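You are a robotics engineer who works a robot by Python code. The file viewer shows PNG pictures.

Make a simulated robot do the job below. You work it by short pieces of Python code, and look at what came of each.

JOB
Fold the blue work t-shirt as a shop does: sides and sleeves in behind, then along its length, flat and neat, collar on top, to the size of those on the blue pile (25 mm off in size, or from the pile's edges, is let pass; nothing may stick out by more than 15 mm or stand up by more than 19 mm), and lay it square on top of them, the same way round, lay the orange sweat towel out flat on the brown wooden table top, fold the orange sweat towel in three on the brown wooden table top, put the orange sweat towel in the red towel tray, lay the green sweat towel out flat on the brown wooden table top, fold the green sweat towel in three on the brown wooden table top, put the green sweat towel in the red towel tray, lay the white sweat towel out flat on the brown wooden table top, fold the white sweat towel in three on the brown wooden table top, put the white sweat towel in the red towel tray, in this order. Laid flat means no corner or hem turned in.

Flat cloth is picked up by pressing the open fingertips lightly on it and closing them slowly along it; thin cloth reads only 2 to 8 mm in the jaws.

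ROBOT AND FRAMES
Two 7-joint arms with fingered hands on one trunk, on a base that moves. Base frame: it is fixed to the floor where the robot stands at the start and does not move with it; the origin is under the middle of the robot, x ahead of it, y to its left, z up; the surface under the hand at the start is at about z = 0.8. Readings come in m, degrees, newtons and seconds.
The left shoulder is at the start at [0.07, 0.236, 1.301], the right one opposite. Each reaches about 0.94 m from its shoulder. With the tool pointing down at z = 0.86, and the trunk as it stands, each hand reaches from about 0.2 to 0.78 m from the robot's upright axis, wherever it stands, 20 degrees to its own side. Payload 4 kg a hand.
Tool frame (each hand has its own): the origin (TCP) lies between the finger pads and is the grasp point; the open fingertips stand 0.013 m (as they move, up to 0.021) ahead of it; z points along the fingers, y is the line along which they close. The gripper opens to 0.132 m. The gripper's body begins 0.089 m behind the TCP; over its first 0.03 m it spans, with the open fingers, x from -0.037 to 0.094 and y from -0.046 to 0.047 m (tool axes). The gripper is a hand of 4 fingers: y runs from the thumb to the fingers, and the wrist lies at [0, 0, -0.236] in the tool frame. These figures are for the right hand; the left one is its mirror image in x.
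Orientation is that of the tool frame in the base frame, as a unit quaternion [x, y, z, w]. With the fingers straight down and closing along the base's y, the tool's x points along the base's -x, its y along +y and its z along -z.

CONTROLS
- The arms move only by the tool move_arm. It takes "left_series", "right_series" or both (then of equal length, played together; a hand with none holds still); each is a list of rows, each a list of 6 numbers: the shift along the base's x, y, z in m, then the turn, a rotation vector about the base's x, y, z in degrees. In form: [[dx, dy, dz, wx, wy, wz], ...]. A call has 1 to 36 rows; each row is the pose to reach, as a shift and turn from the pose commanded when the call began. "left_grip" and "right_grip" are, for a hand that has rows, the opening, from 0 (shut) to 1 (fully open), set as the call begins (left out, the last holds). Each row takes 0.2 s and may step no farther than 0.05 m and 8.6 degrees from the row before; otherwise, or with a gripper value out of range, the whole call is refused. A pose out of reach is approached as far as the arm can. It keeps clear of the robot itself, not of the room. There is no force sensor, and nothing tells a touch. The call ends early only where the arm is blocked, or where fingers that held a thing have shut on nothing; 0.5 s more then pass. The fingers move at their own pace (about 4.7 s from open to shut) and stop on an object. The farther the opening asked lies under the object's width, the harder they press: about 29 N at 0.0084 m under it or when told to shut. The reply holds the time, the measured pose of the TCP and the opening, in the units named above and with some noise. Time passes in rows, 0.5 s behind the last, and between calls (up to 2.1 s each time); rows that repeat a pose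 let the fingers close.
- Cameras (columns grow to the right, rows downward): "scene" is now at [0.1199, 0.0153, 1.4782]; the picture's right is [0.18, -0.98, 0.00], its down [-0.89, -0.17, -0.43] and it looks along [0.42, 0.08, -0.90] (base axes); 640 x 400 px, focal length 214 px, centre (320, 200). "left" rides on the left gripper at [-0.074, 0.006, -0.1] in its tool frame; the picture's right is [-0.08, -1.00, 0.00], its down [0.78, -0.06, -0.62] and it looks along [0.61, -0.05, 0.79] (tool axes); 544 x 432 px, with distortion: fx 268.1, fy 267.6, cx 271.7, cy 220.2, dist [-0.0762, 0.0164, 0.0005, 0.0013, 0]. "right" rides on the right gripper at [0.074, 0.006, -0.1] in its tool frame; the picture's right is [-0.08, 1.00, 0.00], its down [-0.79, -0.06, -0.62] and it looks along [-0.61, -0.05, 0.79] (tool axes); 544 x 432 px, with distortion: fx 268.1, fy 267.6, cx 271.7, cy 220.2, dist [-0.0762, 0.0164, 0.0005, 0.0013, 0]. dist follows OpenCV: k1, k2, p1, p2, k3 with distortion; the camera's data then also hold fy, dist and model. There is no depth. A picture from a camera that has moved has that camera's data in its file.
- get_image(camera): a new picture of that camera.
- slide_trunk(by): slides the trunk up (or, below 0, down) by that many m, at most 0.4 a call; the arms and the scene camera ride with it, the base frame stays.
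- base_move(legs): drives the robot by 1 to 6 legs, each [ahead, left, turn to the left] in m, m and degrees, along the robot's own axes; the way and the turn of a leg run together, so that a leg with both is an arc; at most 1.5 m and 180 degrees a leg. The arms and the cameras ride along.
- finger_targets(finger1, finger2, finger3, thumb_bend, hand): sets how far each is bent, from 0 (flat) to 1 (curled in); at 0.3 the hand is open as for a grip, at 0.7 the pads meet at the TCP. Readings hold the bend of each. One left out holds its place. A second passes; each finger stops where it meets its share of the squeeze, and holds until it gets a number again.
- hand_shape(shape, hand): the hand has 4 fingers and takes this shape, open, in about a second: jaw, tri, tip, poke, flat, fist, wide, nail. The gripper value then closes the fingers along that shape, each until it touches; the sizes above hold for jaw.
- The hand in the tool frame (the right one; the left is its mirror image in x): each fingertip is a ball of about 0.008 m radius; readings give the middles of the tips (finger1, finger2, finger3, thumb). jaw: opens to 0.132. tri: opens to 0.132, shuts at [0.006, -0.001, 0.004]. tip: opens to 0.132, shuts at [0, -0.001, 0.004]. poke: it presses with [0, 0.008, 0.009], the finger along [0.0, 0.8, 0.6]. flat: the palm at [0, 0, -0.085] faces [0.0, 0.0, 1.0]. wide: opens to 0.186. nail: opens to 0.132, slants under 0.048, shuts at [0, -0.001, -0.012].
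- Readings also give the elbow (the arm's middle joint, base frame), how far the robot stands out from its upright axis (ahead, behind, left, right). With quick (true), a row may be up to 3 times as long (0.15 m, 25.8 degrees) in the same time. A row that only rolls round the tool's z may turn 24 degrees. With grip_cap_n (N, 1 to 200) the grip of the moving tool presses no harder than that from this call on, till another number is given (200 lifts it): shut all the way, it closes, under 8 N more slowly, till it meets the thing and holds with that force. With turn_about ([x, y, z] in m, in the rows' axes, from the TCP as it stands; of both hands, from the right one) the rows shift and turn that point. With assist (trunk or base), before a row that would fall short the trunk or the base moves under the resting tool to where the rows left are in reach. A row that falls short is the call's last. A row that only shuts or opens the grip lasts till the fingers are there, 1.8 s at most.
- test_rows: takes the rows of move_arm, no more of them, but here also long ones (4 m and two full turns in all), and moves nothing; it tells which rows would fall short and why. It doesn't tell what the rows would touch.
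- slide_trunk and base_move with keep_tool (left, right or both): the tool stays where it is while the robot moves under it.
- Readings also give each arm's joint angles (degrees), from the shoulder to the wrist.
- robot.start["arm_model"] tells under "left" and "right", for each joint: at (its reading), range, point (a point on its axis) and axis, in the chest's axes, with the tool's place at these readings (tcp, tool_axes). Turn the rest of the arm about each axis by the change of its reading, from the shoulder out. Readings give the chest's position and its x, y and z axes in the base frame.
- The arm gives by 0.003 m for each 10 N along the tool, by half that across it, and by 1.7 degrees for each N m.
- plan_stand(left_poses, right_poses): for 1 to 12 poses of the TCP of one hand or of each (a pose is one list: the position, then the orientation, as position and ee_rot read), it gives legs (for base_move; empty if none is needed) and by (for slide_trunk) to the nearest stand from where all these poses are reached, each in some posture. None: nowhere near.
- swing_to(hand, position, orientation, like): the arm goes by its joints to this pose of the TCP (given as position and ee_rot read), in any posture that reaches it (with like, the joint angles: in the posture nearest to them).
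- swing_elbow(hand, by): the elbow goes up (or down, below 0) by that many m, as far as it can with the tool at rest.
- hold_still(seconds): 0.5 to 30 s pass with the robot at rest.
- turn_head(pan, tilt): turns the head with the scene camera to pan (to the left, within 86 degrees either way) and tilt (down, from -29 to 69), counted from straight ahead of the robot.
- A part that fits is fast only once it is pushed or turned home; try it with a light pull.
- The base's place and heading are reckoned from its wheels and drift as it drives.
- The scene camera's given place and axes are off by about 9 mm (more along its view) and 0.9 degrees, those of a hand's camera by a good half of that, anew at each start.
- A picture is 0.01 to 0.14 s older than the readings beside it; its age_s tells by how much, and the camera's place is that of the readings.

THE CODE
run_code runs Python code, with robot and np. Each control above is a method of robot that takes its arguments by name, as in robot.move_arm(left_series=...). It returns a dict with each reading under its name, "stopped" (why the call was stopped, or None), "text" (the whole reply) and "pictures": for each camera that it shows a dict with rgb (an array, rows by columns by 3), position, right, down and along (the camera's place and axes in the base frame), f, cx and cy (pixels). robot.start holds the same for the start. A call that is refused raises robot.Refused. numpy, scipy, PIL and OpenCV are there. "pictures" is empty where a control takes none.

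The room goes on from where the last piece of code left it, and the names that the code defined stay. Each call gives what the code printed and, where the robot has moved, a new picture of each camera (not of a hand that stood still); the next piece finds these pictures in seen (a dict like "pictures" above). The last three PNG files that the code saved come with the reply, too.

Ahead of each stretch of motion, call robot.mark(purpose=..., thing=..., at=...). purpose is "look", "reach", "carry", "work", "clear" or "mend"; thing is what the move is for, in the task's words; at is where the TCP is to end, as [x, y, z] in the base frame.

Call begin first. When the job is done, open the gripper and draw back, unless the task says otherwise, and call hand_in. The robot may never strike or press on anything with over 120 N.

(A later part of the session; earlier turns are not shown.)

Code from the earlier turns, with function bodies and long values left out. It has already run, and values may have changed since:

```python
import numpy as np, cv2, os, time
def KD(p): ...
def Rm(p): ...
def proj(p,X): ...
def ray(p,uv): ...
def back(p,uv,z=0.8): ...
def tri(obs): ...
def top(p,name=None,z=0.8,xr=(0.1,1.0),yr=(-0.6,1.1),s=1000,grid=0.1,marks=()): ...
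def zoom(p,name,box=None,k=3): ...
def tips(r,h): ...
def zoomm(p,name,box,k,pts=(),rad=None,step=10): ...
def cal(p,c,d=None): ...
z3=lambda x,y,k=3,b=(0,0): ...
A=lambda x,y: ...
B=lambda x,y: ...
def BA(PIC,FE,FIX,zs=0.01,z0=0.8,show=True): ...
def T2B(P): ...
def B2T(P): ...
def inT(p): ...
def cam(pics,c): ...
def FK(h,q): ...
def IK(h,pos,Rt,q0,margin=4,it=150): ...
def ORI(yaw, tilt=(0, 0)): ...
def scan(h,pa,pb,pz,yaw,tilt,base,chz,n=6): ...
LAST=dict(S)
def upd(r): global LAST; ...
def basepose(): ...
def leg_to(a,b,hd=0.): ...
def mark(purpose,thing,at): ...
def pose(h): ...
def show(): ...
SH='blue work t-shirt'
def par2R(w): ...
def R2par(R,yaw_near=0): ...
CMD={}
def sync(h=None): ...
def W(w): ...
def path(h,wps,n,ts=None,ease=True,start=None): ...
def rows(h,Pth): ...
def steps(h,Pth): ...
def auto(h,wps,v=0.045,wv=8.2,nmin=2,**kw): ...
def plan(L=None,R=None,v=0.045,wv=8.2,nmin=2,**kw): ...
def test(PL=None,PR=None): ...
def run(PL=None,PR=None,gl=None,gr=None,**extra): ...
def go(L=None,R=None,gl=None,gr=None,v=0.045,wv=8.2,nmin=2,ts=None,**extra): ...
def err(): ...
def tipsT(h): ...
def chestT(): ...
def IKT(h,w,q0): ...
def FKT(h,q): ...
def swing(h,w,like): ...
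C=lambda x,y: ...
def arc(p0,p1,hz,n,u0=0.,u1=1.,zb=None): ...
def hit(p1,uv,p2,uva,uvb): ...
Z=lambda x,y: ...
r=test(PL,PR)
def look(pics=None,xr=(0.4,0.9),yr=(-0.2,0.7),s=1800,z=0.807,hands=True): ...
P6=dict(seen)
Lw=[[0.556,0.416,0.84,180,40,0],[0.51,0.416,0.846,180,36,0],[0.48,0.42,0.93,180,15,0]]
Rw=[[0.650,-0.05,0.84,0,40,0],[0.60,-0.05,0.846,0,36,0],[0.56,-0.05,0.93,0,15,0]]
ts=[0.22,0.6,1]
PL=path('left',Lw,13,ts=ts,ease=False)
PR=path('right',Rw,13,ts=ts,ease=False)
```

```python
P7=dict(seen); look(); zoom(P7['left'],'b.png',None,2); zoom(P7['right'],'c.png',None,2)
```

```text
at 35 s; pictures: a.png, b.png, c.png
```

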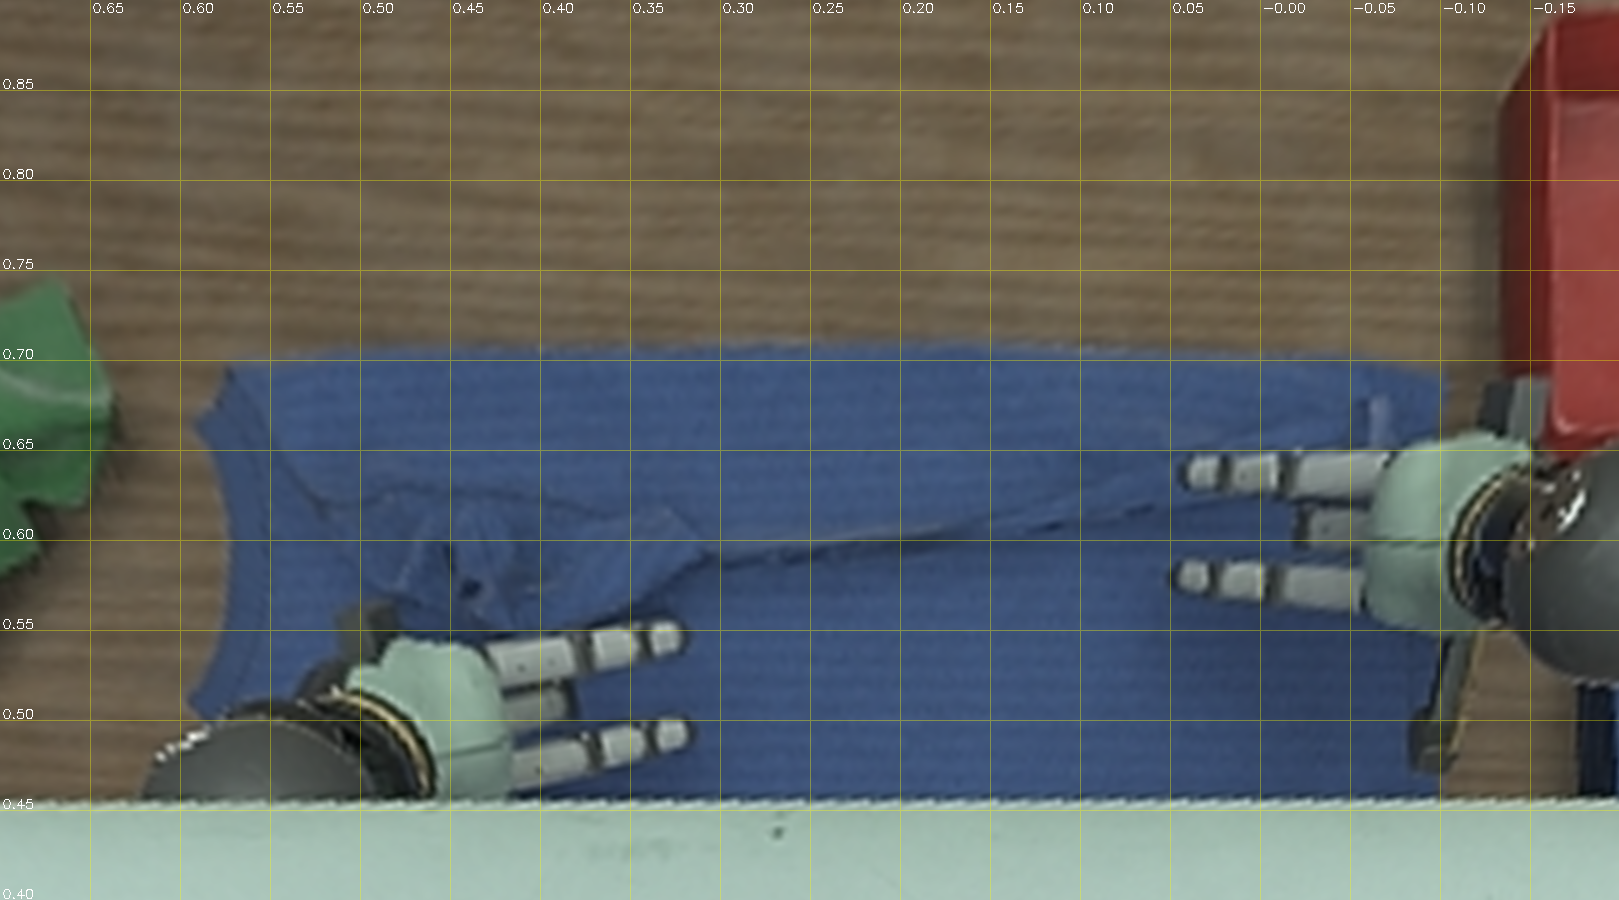

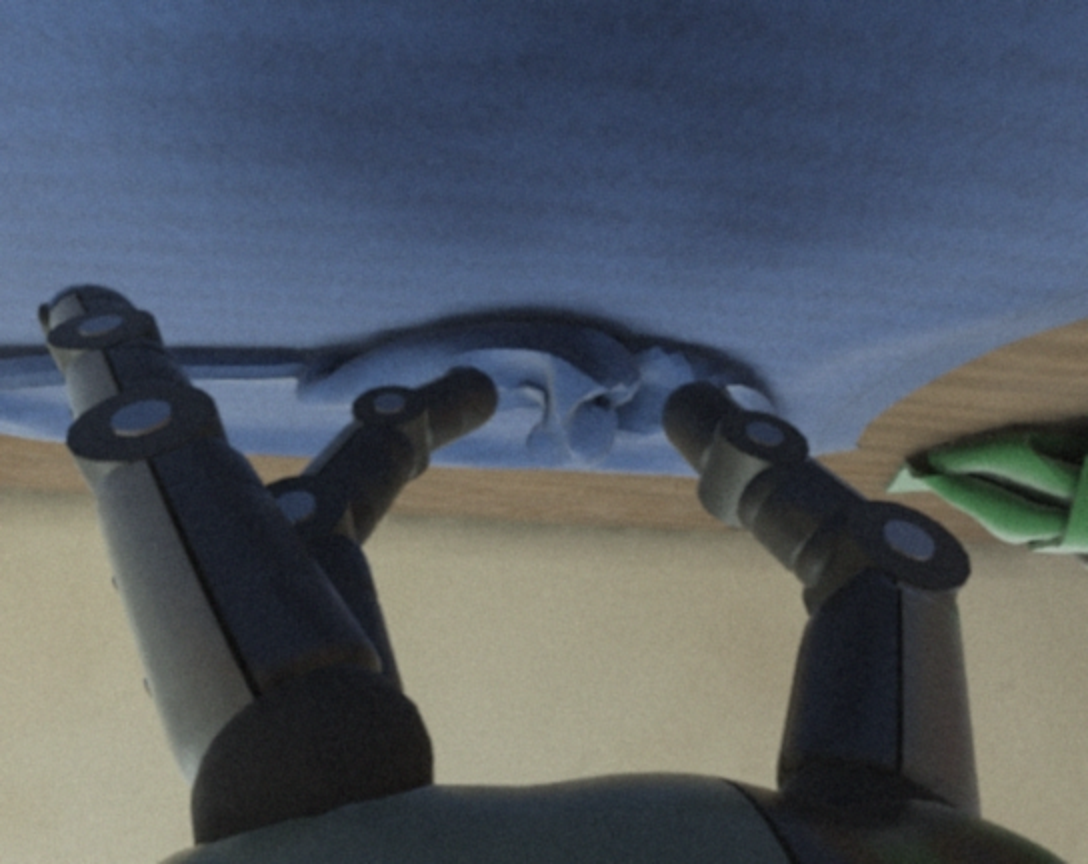

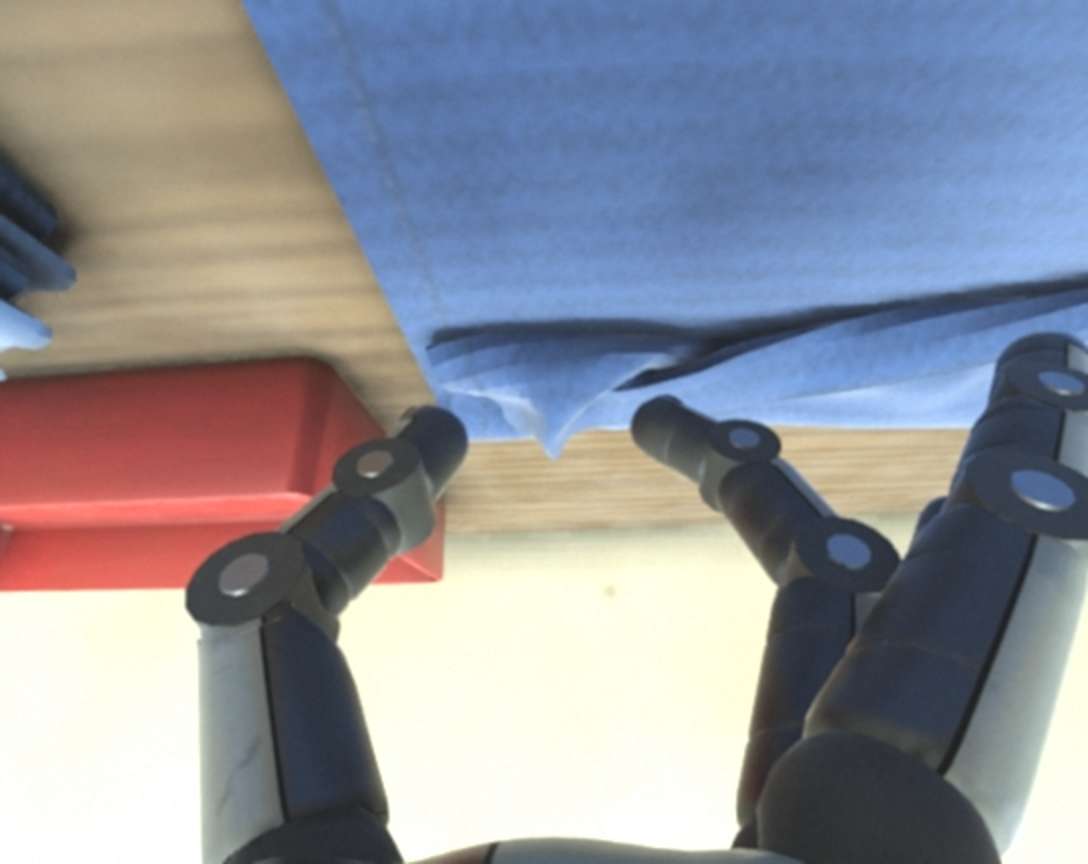

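```python
show()
sync(); print(CMD)
test(path('left',[[0.48,0.42,0.93,180,15,0]],6),path('right',[[0.56,-0.05,0.93,0,15,0]],6))
p=robot.get_image(camera='scene')['pictures']['scene']
zoom(p,'a.png',(205,150,445,250),7)
```

```text
left [0.5008 0.4171 0.8587] y [-0. -1. -0.] z [ 0.54  0.   -0.84] w 0.0409 tip [48.8, 71.0, -121.5, 143.9, 39.4, -68.1, -27.1] elb [0.33 0.73 1.2 ]
right [ 0.5805 -0.0504  0.868 ] y [0. 1. 0.] z [ 0.5   0.   -0.87] w 0.0403 tip [78.3, 57.1, -114.7, 135.3, -54.1, -56.7, 63.8] elb [ 0.44 -0.34  1.25]
base [ 0.1635  0.1769 -0.5428] chest 1.3008 t 35.1
{'left': array([5.00843286e-01, 4.17108335e-01, 8.58700000e-01, 1.79956173e+02,
       3.23934835e+01, 8.28031022e-02]), 'right': array([ 5.80520404e-01, -5.03975225e-02,  8.68000000e-01, -1.23163821e-01,
        2.97585315e+01,  2.65329866e-03])}
6 rows: left hand would fall short: row 1, 2, 3, 4, 5, 6 (row 1: joint 4 at its end (1 is at the shoulder); short by 0.009 m and 2.0 degrees; the last pose is in reach with the trunk moved by 0.1 m; with assist the robot looks for a place from which the rows are in reach)
left fingertips at the last pose, as now bent (base frame): [[0.372, 0.412, 0.934], [0.381, 0.489, 0.924], [0.415, 0.42, 0.947], [0.368, 0.545, 0.925]]
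right fingertips at the last pose, as now bent (base frame): [[0.509, 0.169, 0.935], [0.552, 0.104, 0.925], [0.553, 0.179, 0.947], [0.565, 0.046, 0.926]]
at 35 s; pictures: scene, a.png
```

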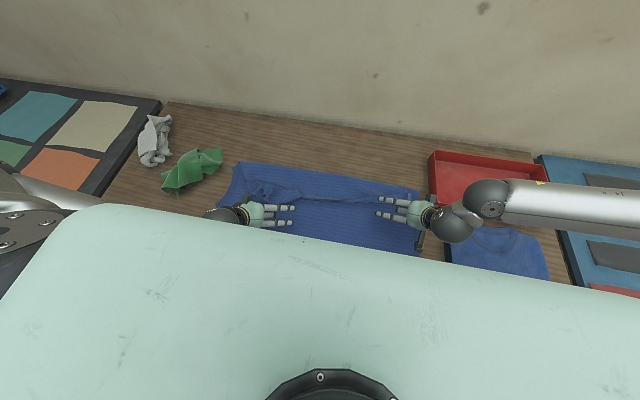

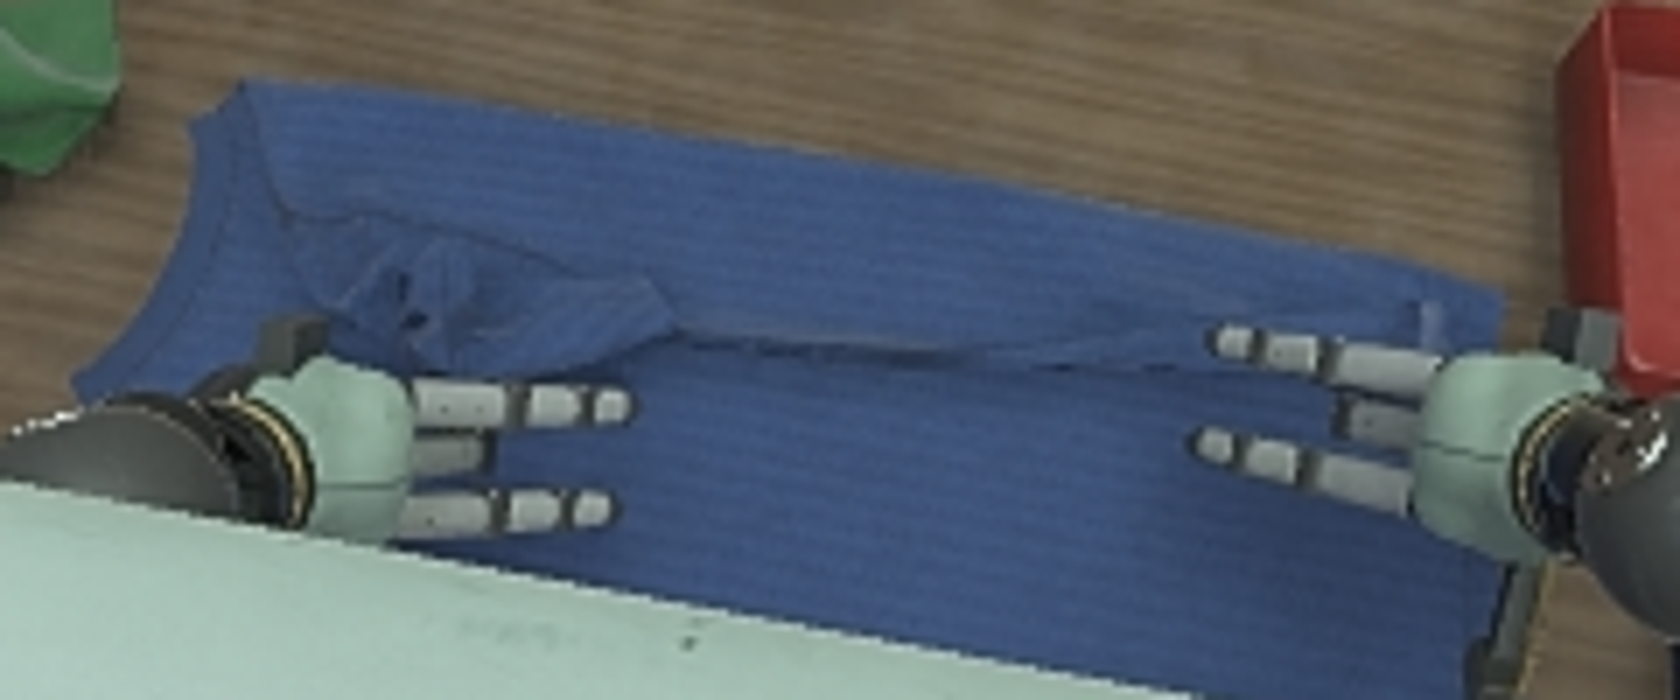

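```python
def run(PL=None,PR=None,gl=None,gr=None,chk=True,**extra):
    n=len(PL if PL is not None else PR); k=int(np.ceil(n/36)); edges=np.round(np.linspace(0,n,k+1)).astype(int)
    if chk:
        kw={}; idx=np.unique(np.round(np.linspace(0,n-1,min(n,36))).astype(int))
        if PL is not None: kw['left_series']=rows('left',np.array(PL)[idx])
        if PR is not None: kw['right_series']=rows('right',np.array(PR)[idx])
        t=robot.test_rows(**kw)['text']
        if not t.startswith('every row'): raise RuntimeError(t)
    for i0,i1 in zip(edges[:-1],edges[1:]):
        kw=dict(extra)
        if PL is not None:
            kw['left_series']=rows('left',PL[i0:i1])
            if gl is not None: kw['left_grip']=float(np.clip(gl/0.132,0,1))
        if PR is not None:
            kw['right_series']=rows('right',PR[i0:i1])
            if gr is not None: kw['right_grip']=float(np.clip(gr/0.132,0,1))
        r=upd(robot.move_arm(**kw)); bad=bool(r.get('stopped'))
        for h,P in(('left',PL),('right',PR)):
            if P is not None:
                CMD[h]=np.array(P[i1-1],float)
                if np.linalg.norm(pose(h)[0]-CMD[h][:3])>0.012: bad=True
        if bad:
            print(r['text']); sync(); raise RuntimeError('move ended short')
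    return r
mark('mend',SH,[0.60,0.44,0.91])
go([[0.55,0.43,0.895,160,12,0],[0.60,0.45,0.91,90,0,0]],[[0.61,-0.045,0.9,20,10,0],[0.645,-0.035,0.91,90,0,0]],gl=0.02,gr=0.02)
show(); err(); print(LAST['left_fingertips'])
```

```text
Traceback (most recent call last):
  File "code30", line 27, in <module>
    go([[0.55,0.43,0.895,160,12,0],[0.60,0.45,0.91,90,0,0]],[[0.61,-0.045,0.9,20,10,0],[0.645,-0.035,0.91,90,0,0]],gl=0.02,gr=0.02)
    ~~^^^^^^^^^^^^^^^^^^^^^^^^^^^^^^^^^^^^^^^^^^^^^^^^^^^^^^^^^^^^^^^^^^^^^^^^^^^^^^^^^^^^^^^^^^^^^^^^^^^^^^^^^^^^^^^^^^^^^^^^^^^^^
  File "code11", line 65, in go
    PL,PR=plan(L,R,v,wv,nmin,ts=ts); return run(PL,PR,gl,gr,**extra)
                                            ~~~^^^^^^^^^^^^^^^^^^^^^
  File "code30", line 9, in run
    if not t.startswith('every row'): raise RuntimeError(t)
                                      ^^^^^^^^^^^^^^^^^^^^^
RuntimeError: left hand would fall short: row 1, 2, 3, 4, 5 (row 1: joint 4 at its end (1 is at the shoulder); short by 0.01 m and 4.0 degrees; another posture of the arm reaches the last pose; with assist the robot looks for a place from which the rows are in reach)
left fingertips at the last pose, as now bent (base frame): [[0.38, 0.571, 0.92], [0.457, 0.565, 0.904], [0.39, 0.526, 0.921], [0.513, 0.578, 0.905]]
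right fingertips at the last pose, as now bent (base frame): [[0.542, 0.063, 0.922], [0.608, 0.102, 0.905], [0.532, 0.108, 0.922], [0.666, 0.116, 0.906]]
at 35 s; pictures: scene
```

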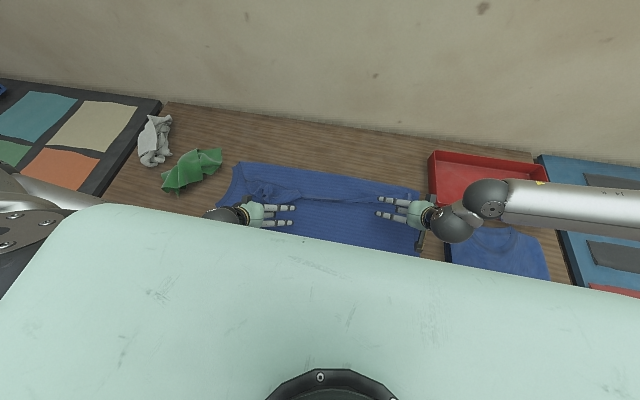

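```python
def follow(h,Pth,base,chz,q0,verbose=False):
    q=np.array(q0,float); worst=0; qs=[]
    for w in Pth:
        w=W(w); q,e,er=IK(h,np.array([w[0]-base[0],w[1]-base[1],w[2]-chz]),par2R(w).as_matrix(),q,margin=3)
        worst=max(worst,e+er); qs.append(q)
        if verbose: print(np.round(w,2),np.round(q),round(e,1),round(er,1))
    return round(worst,1),np.round(qs[0]).astype(int).tolist(),np.round(qs[-1]).astype(int).tolist()
for base,chz in(((0.02,0.177),1.30),((0.02,0.177),1.38),((-0.02,0.177),1.30),((0.05,0.177),1.38)):
    print(base,chz)
    print(' L',follow('left',[[0.6,0.44,0.82,90],[0.4,0.44,0.86,90],[0.24,0.42,0.815,90],[0.3,0.42,0.93,90],[0.44,0.42,1.0,90],[0.6,0.42,0.92,90],[0.66,0.42,0.83,90,-10]],base,chz,[80,45,-97,95,-70,-11,-40]))
    print(' R',follow('right',[[0.62,-0.05,0.82,90],[0.34,-0.06,0.815,90],[0.44,-0.06,0.91,90],[0.54,-0.06,0.83,90,-25]],base,chz,[80,45,-97,95,-70,-11,-30]))
```

```text
(0.02, 0.177) 1.3
 L (np.float64(20.0), [78, 35, -101, 73, -70, -4, -52], [86, 7, -144, 37, -57, 45, -49])
 R (np.float64(0.0), [79, 28, -104, 67, -69, -1, -50], [83, 16, -122, 51, -81, 30, -58])
(0.02, 0.177) 1.38
 L (np.float64(6.8), [71, 30, -105, 62, -61, -3, -57], [73, 2, -144, 19, -54, 45, -53])
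 R (np.float64(0.0), [73, 22, -108, 55, -61, 1, -55], [78, 7, -142, 42, -62, 46, -50])
(-0.02, 0.177) 1.3
 L (np.float64(11.7), [79, 28, -104, 59, -69, 1, -58], [81, 2, -144, 21, -59, 48, -55])
 R (np.float64(0.8), [81, 20, -108, 52, -68, 6, -56], [81, 2, -144, 29, -77, 54, -65])
(0.05, 0.177) 1.38
 L (np.float64(4.1), [70, 35, -104, 71, -61, -7, -54], [77, 7, -138, 33, -56, 37, -51])
 R (np.float64(0.0), [72, 27, -106, 65, -61, -5, -51], [75, 16, -123, 49, -73, 27, -55])
at 35 s; pictures: none, as the robot has not moved
```

```python
upd(robot.slide_trunk(by=0.07))
r=upd(robot.base_move(legs=[leg_to(0.035,0.177,0)],keep_tool='both'))
sync(); show()
go([[0.55,0.43,0.925,150,12,0],[0.60,0.45,0.91,90,0,0]],[[0.61,-0.045,0.925,30,10,0],[0.645,-0.035,0.91,90,0,0]],gl=0.02,gr=0.02)
show(); err(); print(LAST['left_fingertips'])
```

```text
left [0.5029 0.4159 0.9278] y [-0.01 -1.    0.  ] z [ 0.53 -0.   -0.84] w 0.0409 tip [62.6, 62.3, -96.9, 128.2, -45.6, -55.3, 43.2] elb [0.27 0.71 1.28]
right [ 0.5822 -0.0514  0.9372] y [0.01 1.   0.  ] z [ 0.5  -0.   -0.87] w 0.0403 tip [80.9, 51.6, -109.0, 115.5, -50.2, -41.7, 53.2] elb [ 0.34 -0.31  1.32]
base [0.0427 0.1795 0.3572] chest 1.3711 t 40.4
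left [0.5989 0.4496 0.9094] y [-1. -0.  0.] z [-0. -0. -1.] w 0.0192 tip [80.8, 40.7, -102.1, 83.0, -71.0, -4.7, -47.6] elb [0.39 0.62 1.32]
right [ 0.6444 -0.0359  0.9095] y [-1.  0.  0.] z [-0.  0. -1.] w 0.0199 tip [91.2, 25.3, -122.3, 73.9, -59.3, 9.4, -38.9] elb [ 0.44 -0.18  1.36]
base [0.0428 0.1795 0.3572] chest 1.3712 t 44.6
left meas-cmd mm [-1.1 -0.4 -0.6] deg [-0.1  0.2  0.2] w 0.0192 bend [0.03, 0.64, 0.01, 0.64]
right meas-cmd mm [-0.6 -0.9 -0.5] deg [ 0.1  0.1 -0. ] w 0.0199 bend [0.01, 0.64, 0.01, 0.64]
[[-0.0229, 0.0988, -0.0093], [0.0003, 0.0166, 0.0051], [0.0228, 0.1029, -0.0123], [0.0001, -0.0201, 0.004]]
at 45 s; pictures: scene, right, left
```

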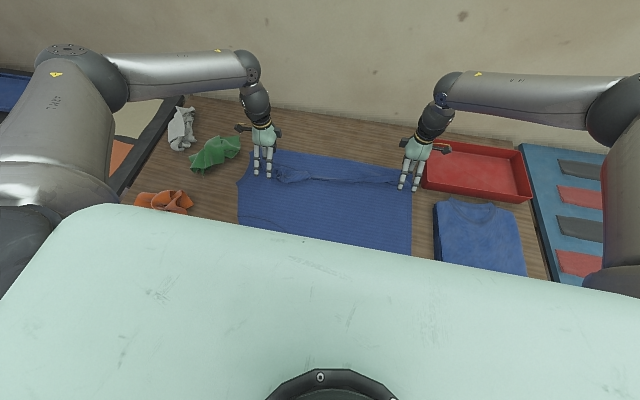

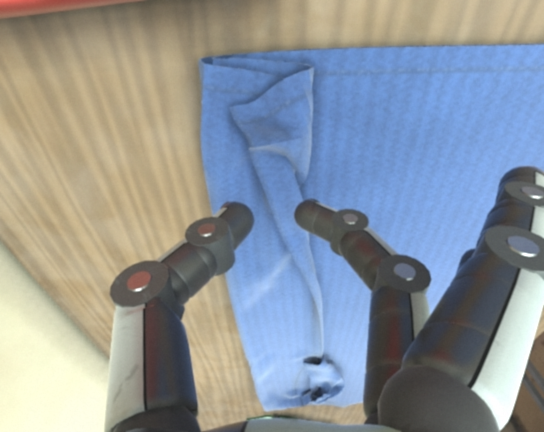

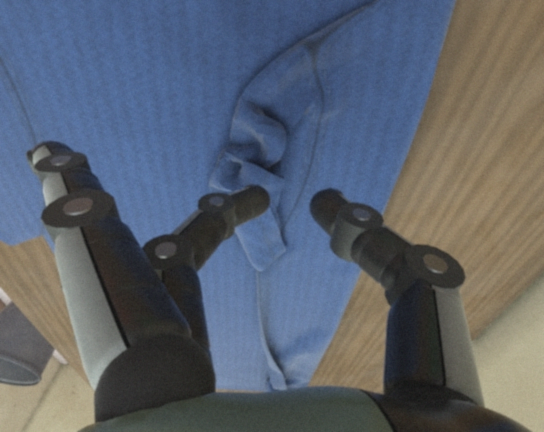

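```python
P8=dict(seen)
top(cam(P8,'left'),'a.png',z=0.815,xr=(0.47,0.75),yr=(0.22,0.62),s=3500,grid=0.02)
top(cam(P8,'right'),'b.png',z=0.815,xr=(0.52,0.75),yr=(-0.13,0.27),s=3500,grid=0.02)
look(P8,xr=(0.3,0.8))
```

```text
at 45 s; pictures: b.png, a.png
```

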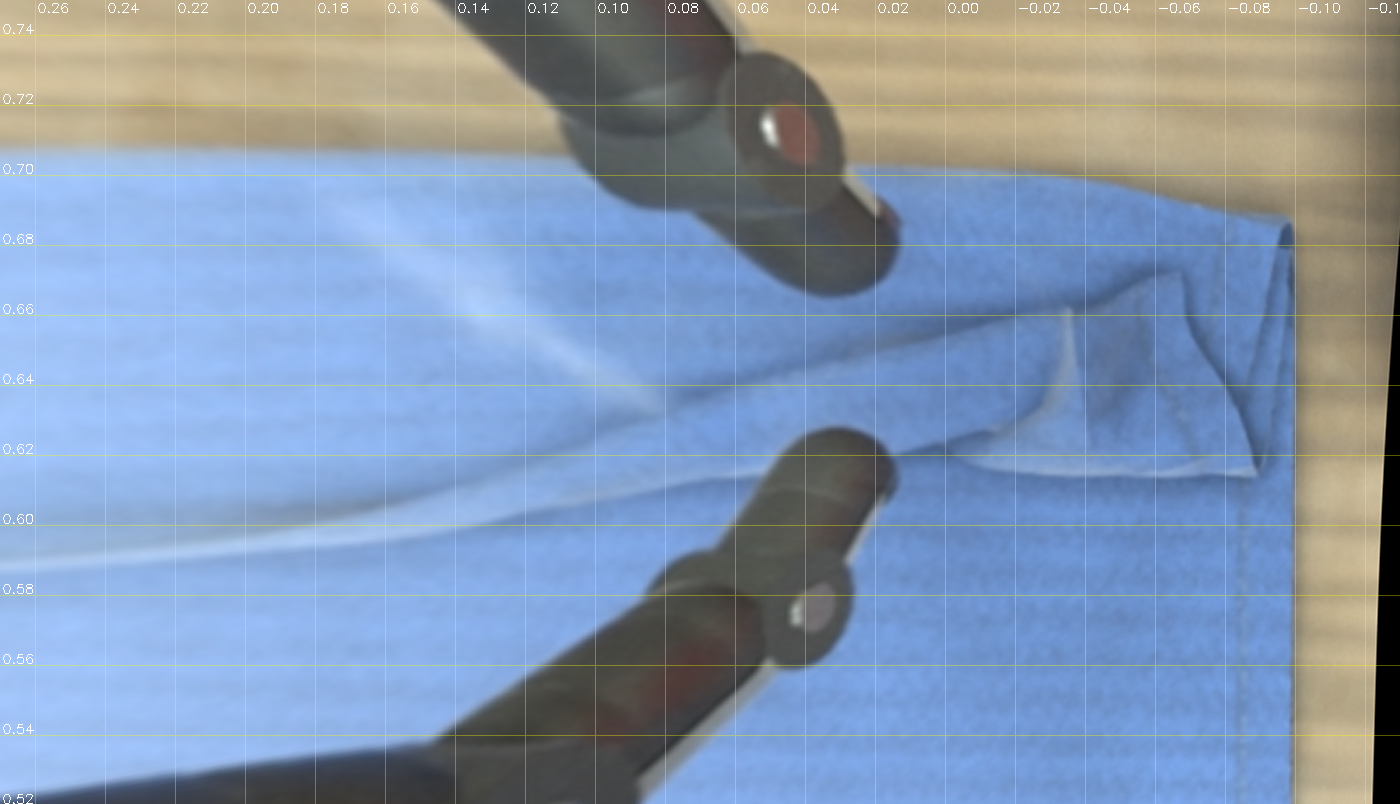

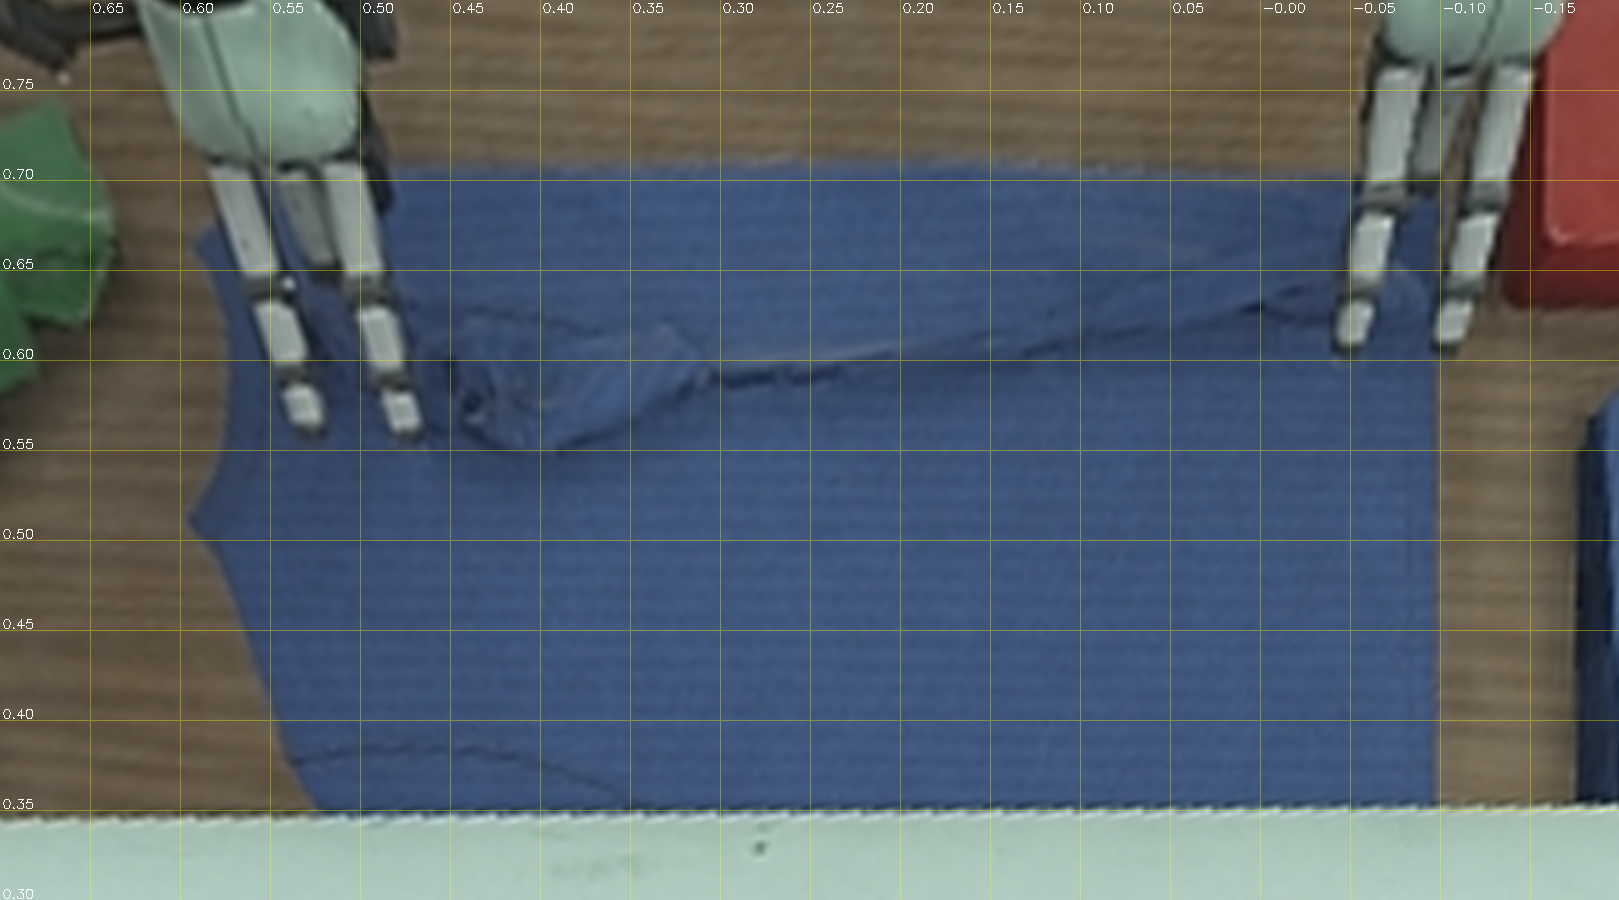

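```python
top(cam(P8,'left'),'a.png',z=0.815,xr=(0.47,0.75),yr=(0.22,0.62),s=3500,grid=0.02)
zoom(P8['left'],'b.png',(170,20,380,290),5)
zoom(P8['right'],'c.png',(180,30,400,430),3)
```

```text
at 45 s; pictures: a.png, b.png, c.png
```

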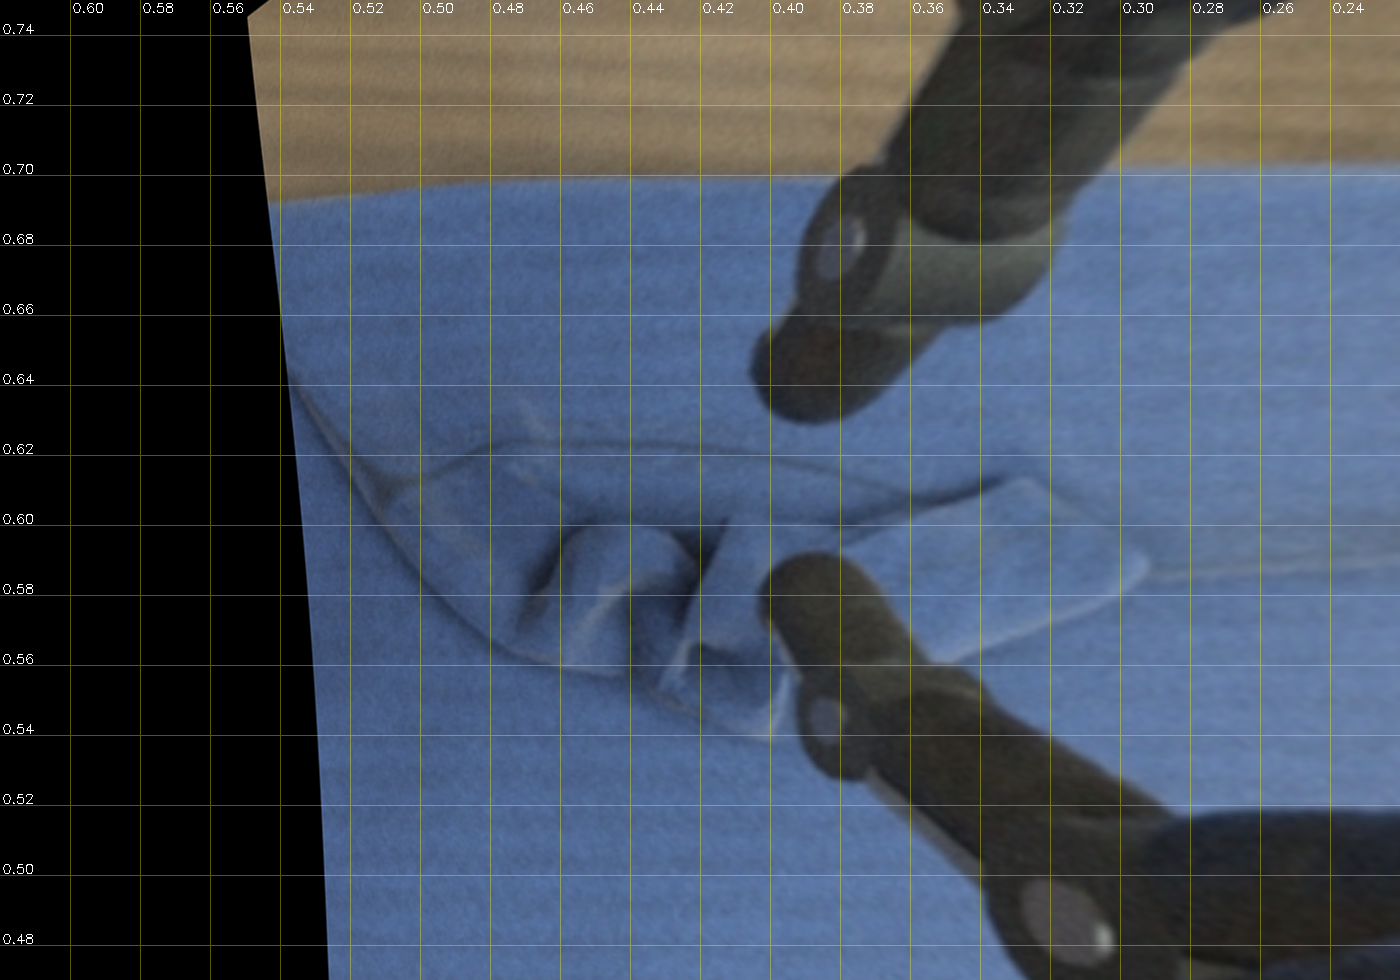

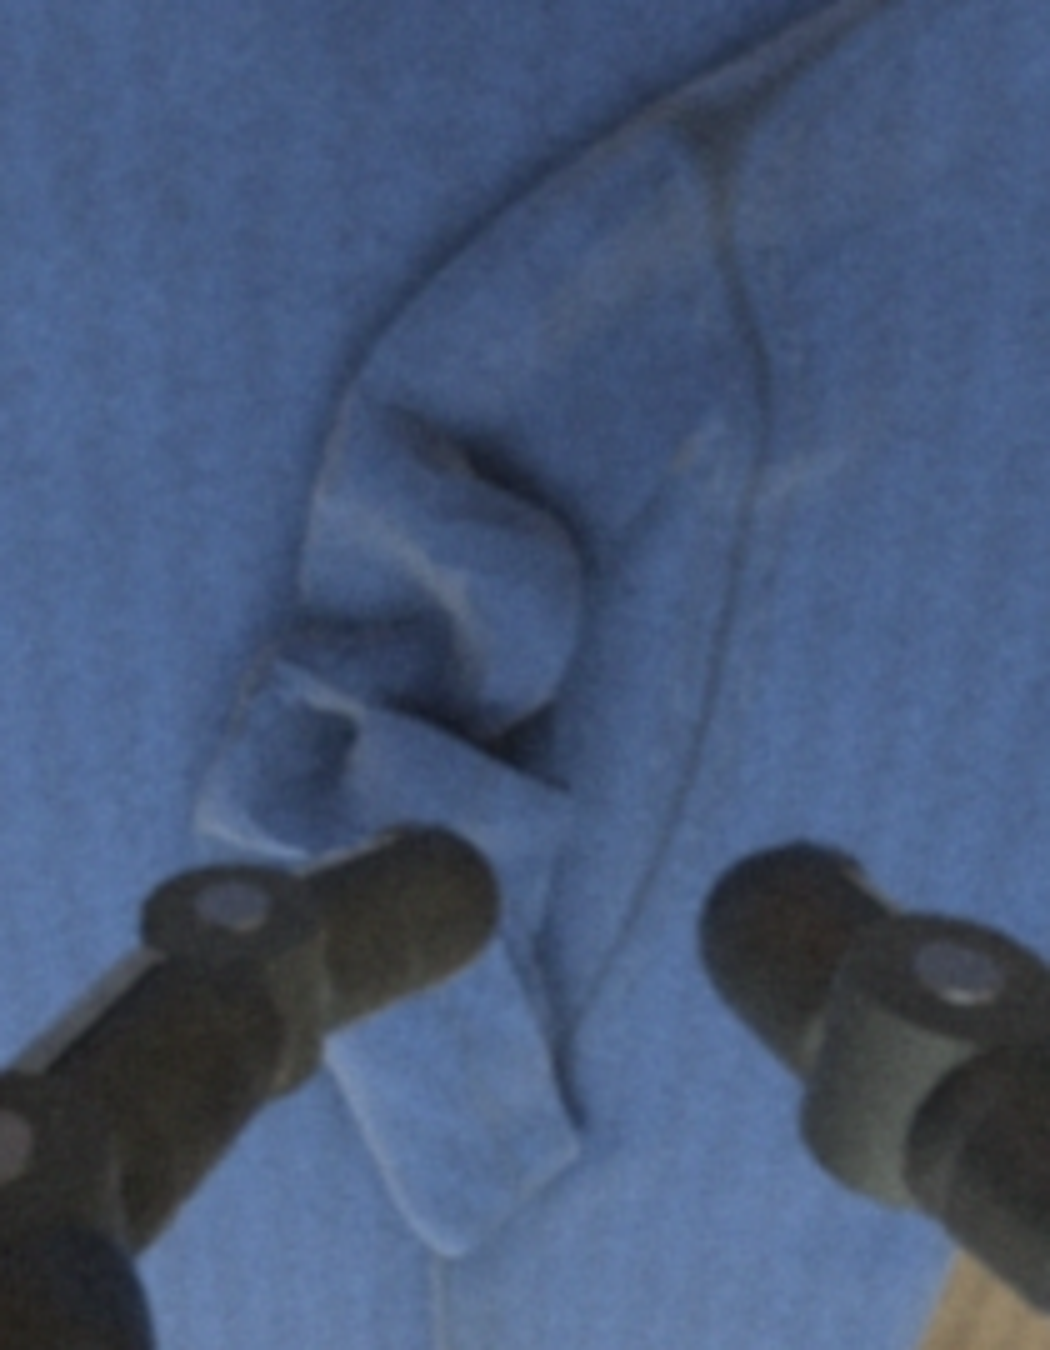

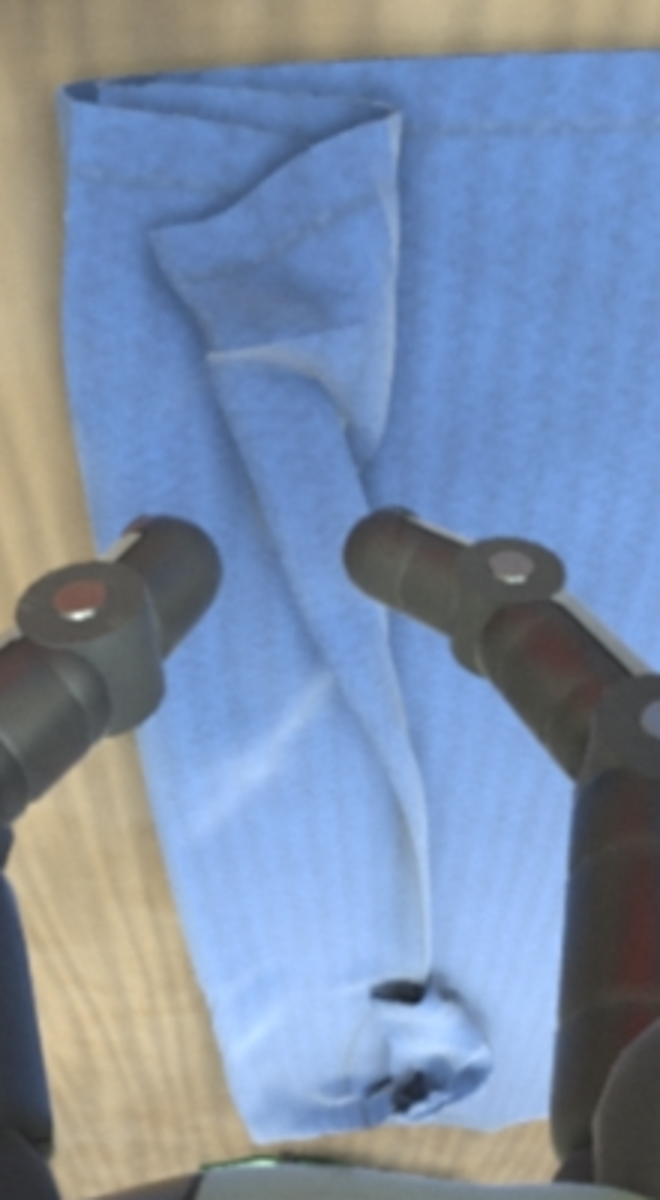

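```python
def ydir(yaw): return np.array([-np.sin(np.radians(yaw)),np.cos(np.radians(yaw))])
def anchor_pose(thumb_ab,yaw,w,z,lean=1.7):
    d=ydir(yaw); c=np.array(thumb_ab)+d*(w/2+0.010)
    return np.array([c[0],c[1],z,yaw,lean*d[0],lean*d[1]])
aL=((0.628,0.413),85); aR=((0.688,-0.055),105)
mark('mend',SH,[0.615,0.413,0.818])
wl=anchor_pose(*aL,0.003,0.8155); wr=anchor_pose(*aR,0.003,0.8175)
go([wl+[0,0,0.03,0,0,0],wl],[wr+[0,0,0.03,0,0,0],wr],gl=0.003,gr=0.003,nmin=8,ts=[0.55,1])
err(); print(tipsT('left'),tipsT('right'))
```

```text
left meas-cmd mm [-0.9 -0.3 -0.3] deg [-0.1 -0.1  0. ] w 0.0024 bend [0.02, 0.69, 0.01, 0.69]
right meas-cmd mm [ 0.  -1.   1.8] deg [0.2 0.1 0.3] w 0.0038 bend [0.02, 0.7, 0.02, 0.69]
[[0.51666998 0.44614603 0.83019664]
 [0.60632589 0.41410188 0.81045204]
 [0.51270502 0.39951385 0.83010582]
 [0.62627155 0.41347112 0.81110986]] [[ 0.58569973 -0.10737981  0.83134117]
 [ 0.66839288 -0.06188896  0.81556539]
 [ 0.57366958 -0.06360838  0.83318441]
 [ 0.6871541  -0.05613314  0.8157823 ]]
at 47 s; pictures: scene, right, left
```

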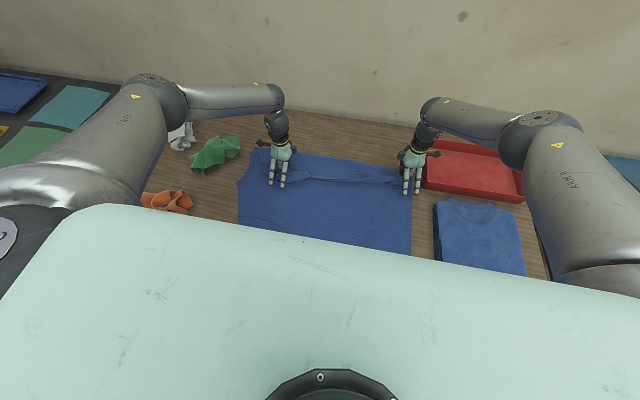

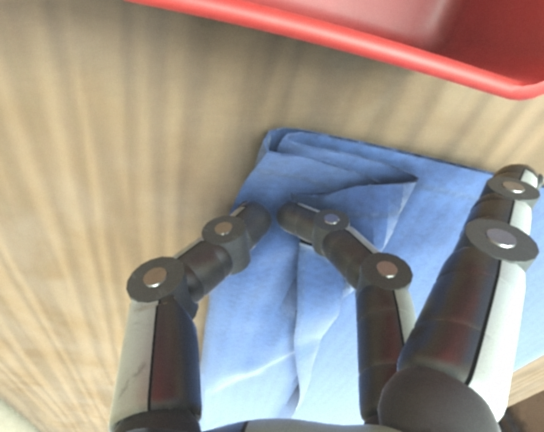

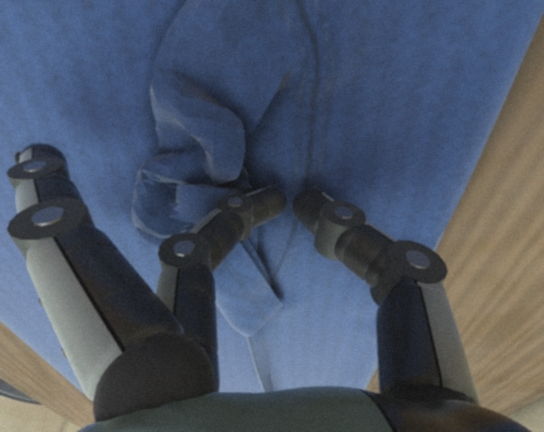

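```python
wl[2]=0.811; wr[2]=0.8165
run(np.array([wl]),np.array([wr])); err()
dl=pose('left')[0][2]-CMD['left'][2]
if dl<0.0015:
    wl[2]-=0.0028-max(dl,0); run(np.array([wl]),None); err()
def spread_rows(a,w0,w1,z,n,lean=1.7,rise=0.001):
    P=[]
    for i in range(1,n+1):
        w=min(w0+0.0281*0.2*i,w1); P.append(anchor_pose(*a,w,z+rise*w/0.132,lean))
    return np.array(P)
run(spread_rows(aL,0.003,0.132,wl[2],24),spread_rows(aR,0.003,0.125,wr[2],24),gl=0.132,gr=0.125)
err(); print(tipsT('left'),tipsT('right'))
```

```text
left meas-cmd mm [-0.4 -0.4  2.4] deg [-0.1 -0.2  0.2] w 0.0028 bend [0.01, 0.69, 0.01, 0.69]
right meas-cmd mm [ 0.3 -0.8  2.5] deg [0.2 0.1 0.4] w 0.0028 bend [0.02, 0.69, 0.02, 0.69]
left meas-cmd mm [ 0.8 -1.4  2.1] deg [-0.3 -0.9  0.2] w 0.1305 bend [0.01, 0.3, 0.01, 0.3]
right meas-cmd mm [-0.9 -1.4  0.6] deg [ 0.1 -0.   0.2] w 0.1235 bend [0.02, 0.32, 0.02, 0.33]
[[0.45381789 0.45041298 0.82764218]
 [0.47989586 0.42437307 0.80995398]
 [0.44998684 0.40376953 0.82759724]
 [0.62668347 0.41210607 0.80894003]] [[ 0.52603475 -0.12348888  0.83277222]
 [ 0.54988805 -0.09353608  0.81470541]
 [ 0.51408578 -0.07927498  0.83283243]
 [ 0.6861853  -0.05586109  0.81292928]]
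at 52 s; pictures: scene, right, left
```

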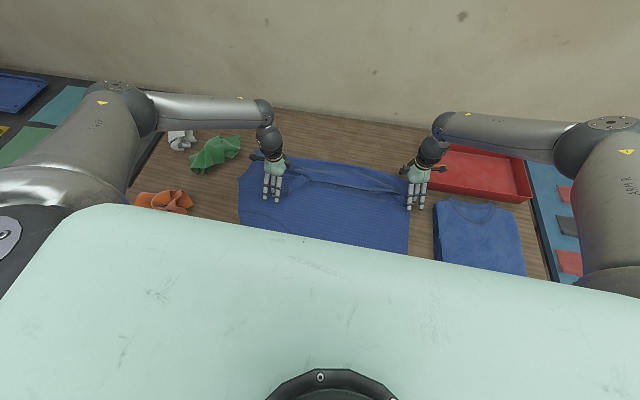

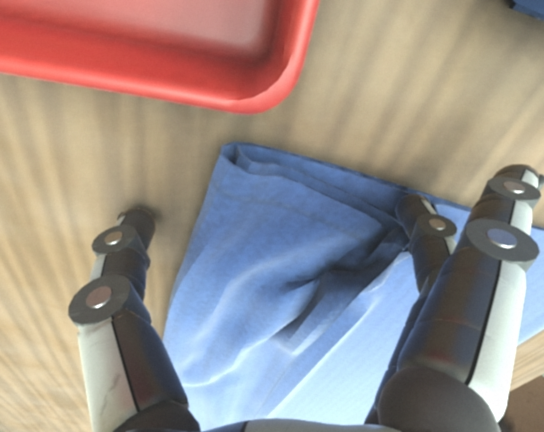

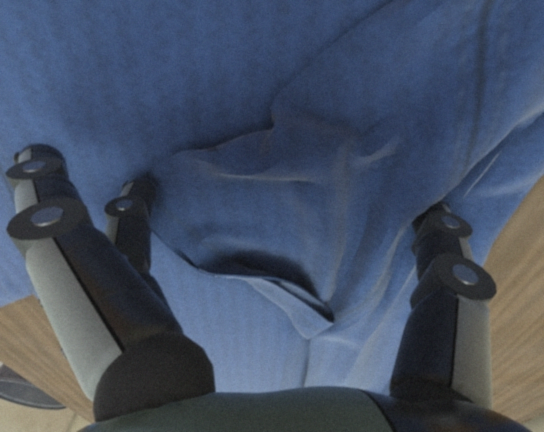

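```python
mark('clear',SH,[0.53,0.43,0.95])
go([[CMD['left'][0],CMD['left'][1],0.85,85,0,0],[0.53,0.47,0.95,90,0,0]],[[CMD['right'][0],CMD['right'][1],0.85,105,0,0],[0.58,-0.05,0.95,90,0,0]],gl=0.09,gr=0.09,nmin=6)
P9=dict(seen)
```

```text
at 54 s; pictures: scene, right, left
```

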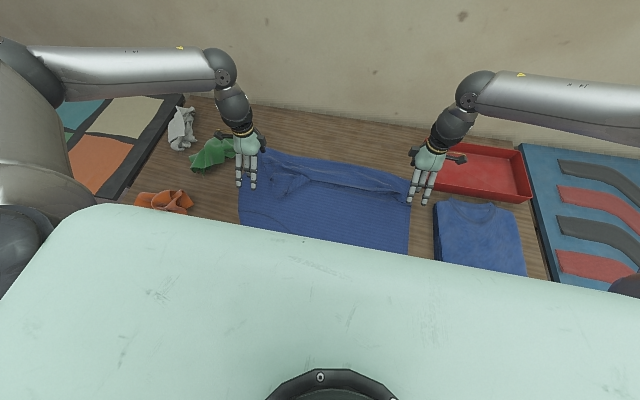

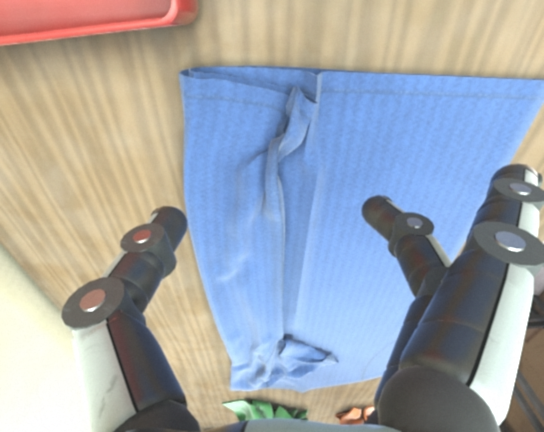

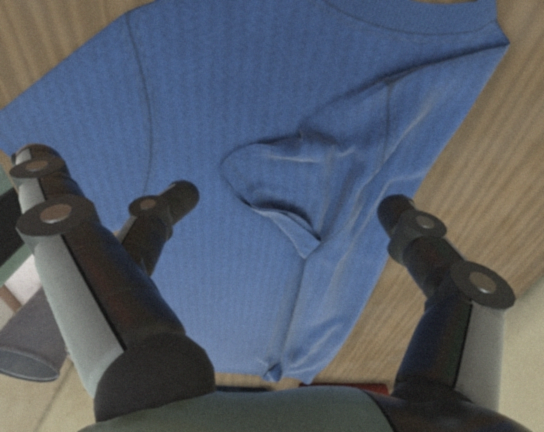

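```python
P9=dict(seen)
look(P9,xr=(0.3,0.8))
top(cam(P9,'left'),'b.png',z=0.808,xr=(0.36,0.78),yr=(0.1,0.62),s=2700,grid=0.05)
top(cam(P9,'right'),'c.png',z=0.808,xr=(0.40,0.78),yr=(-0.15,0.37),s=2700,grid=0.05)
```

```text
at 54 s; pictures: a.png, b.png, c.png
```

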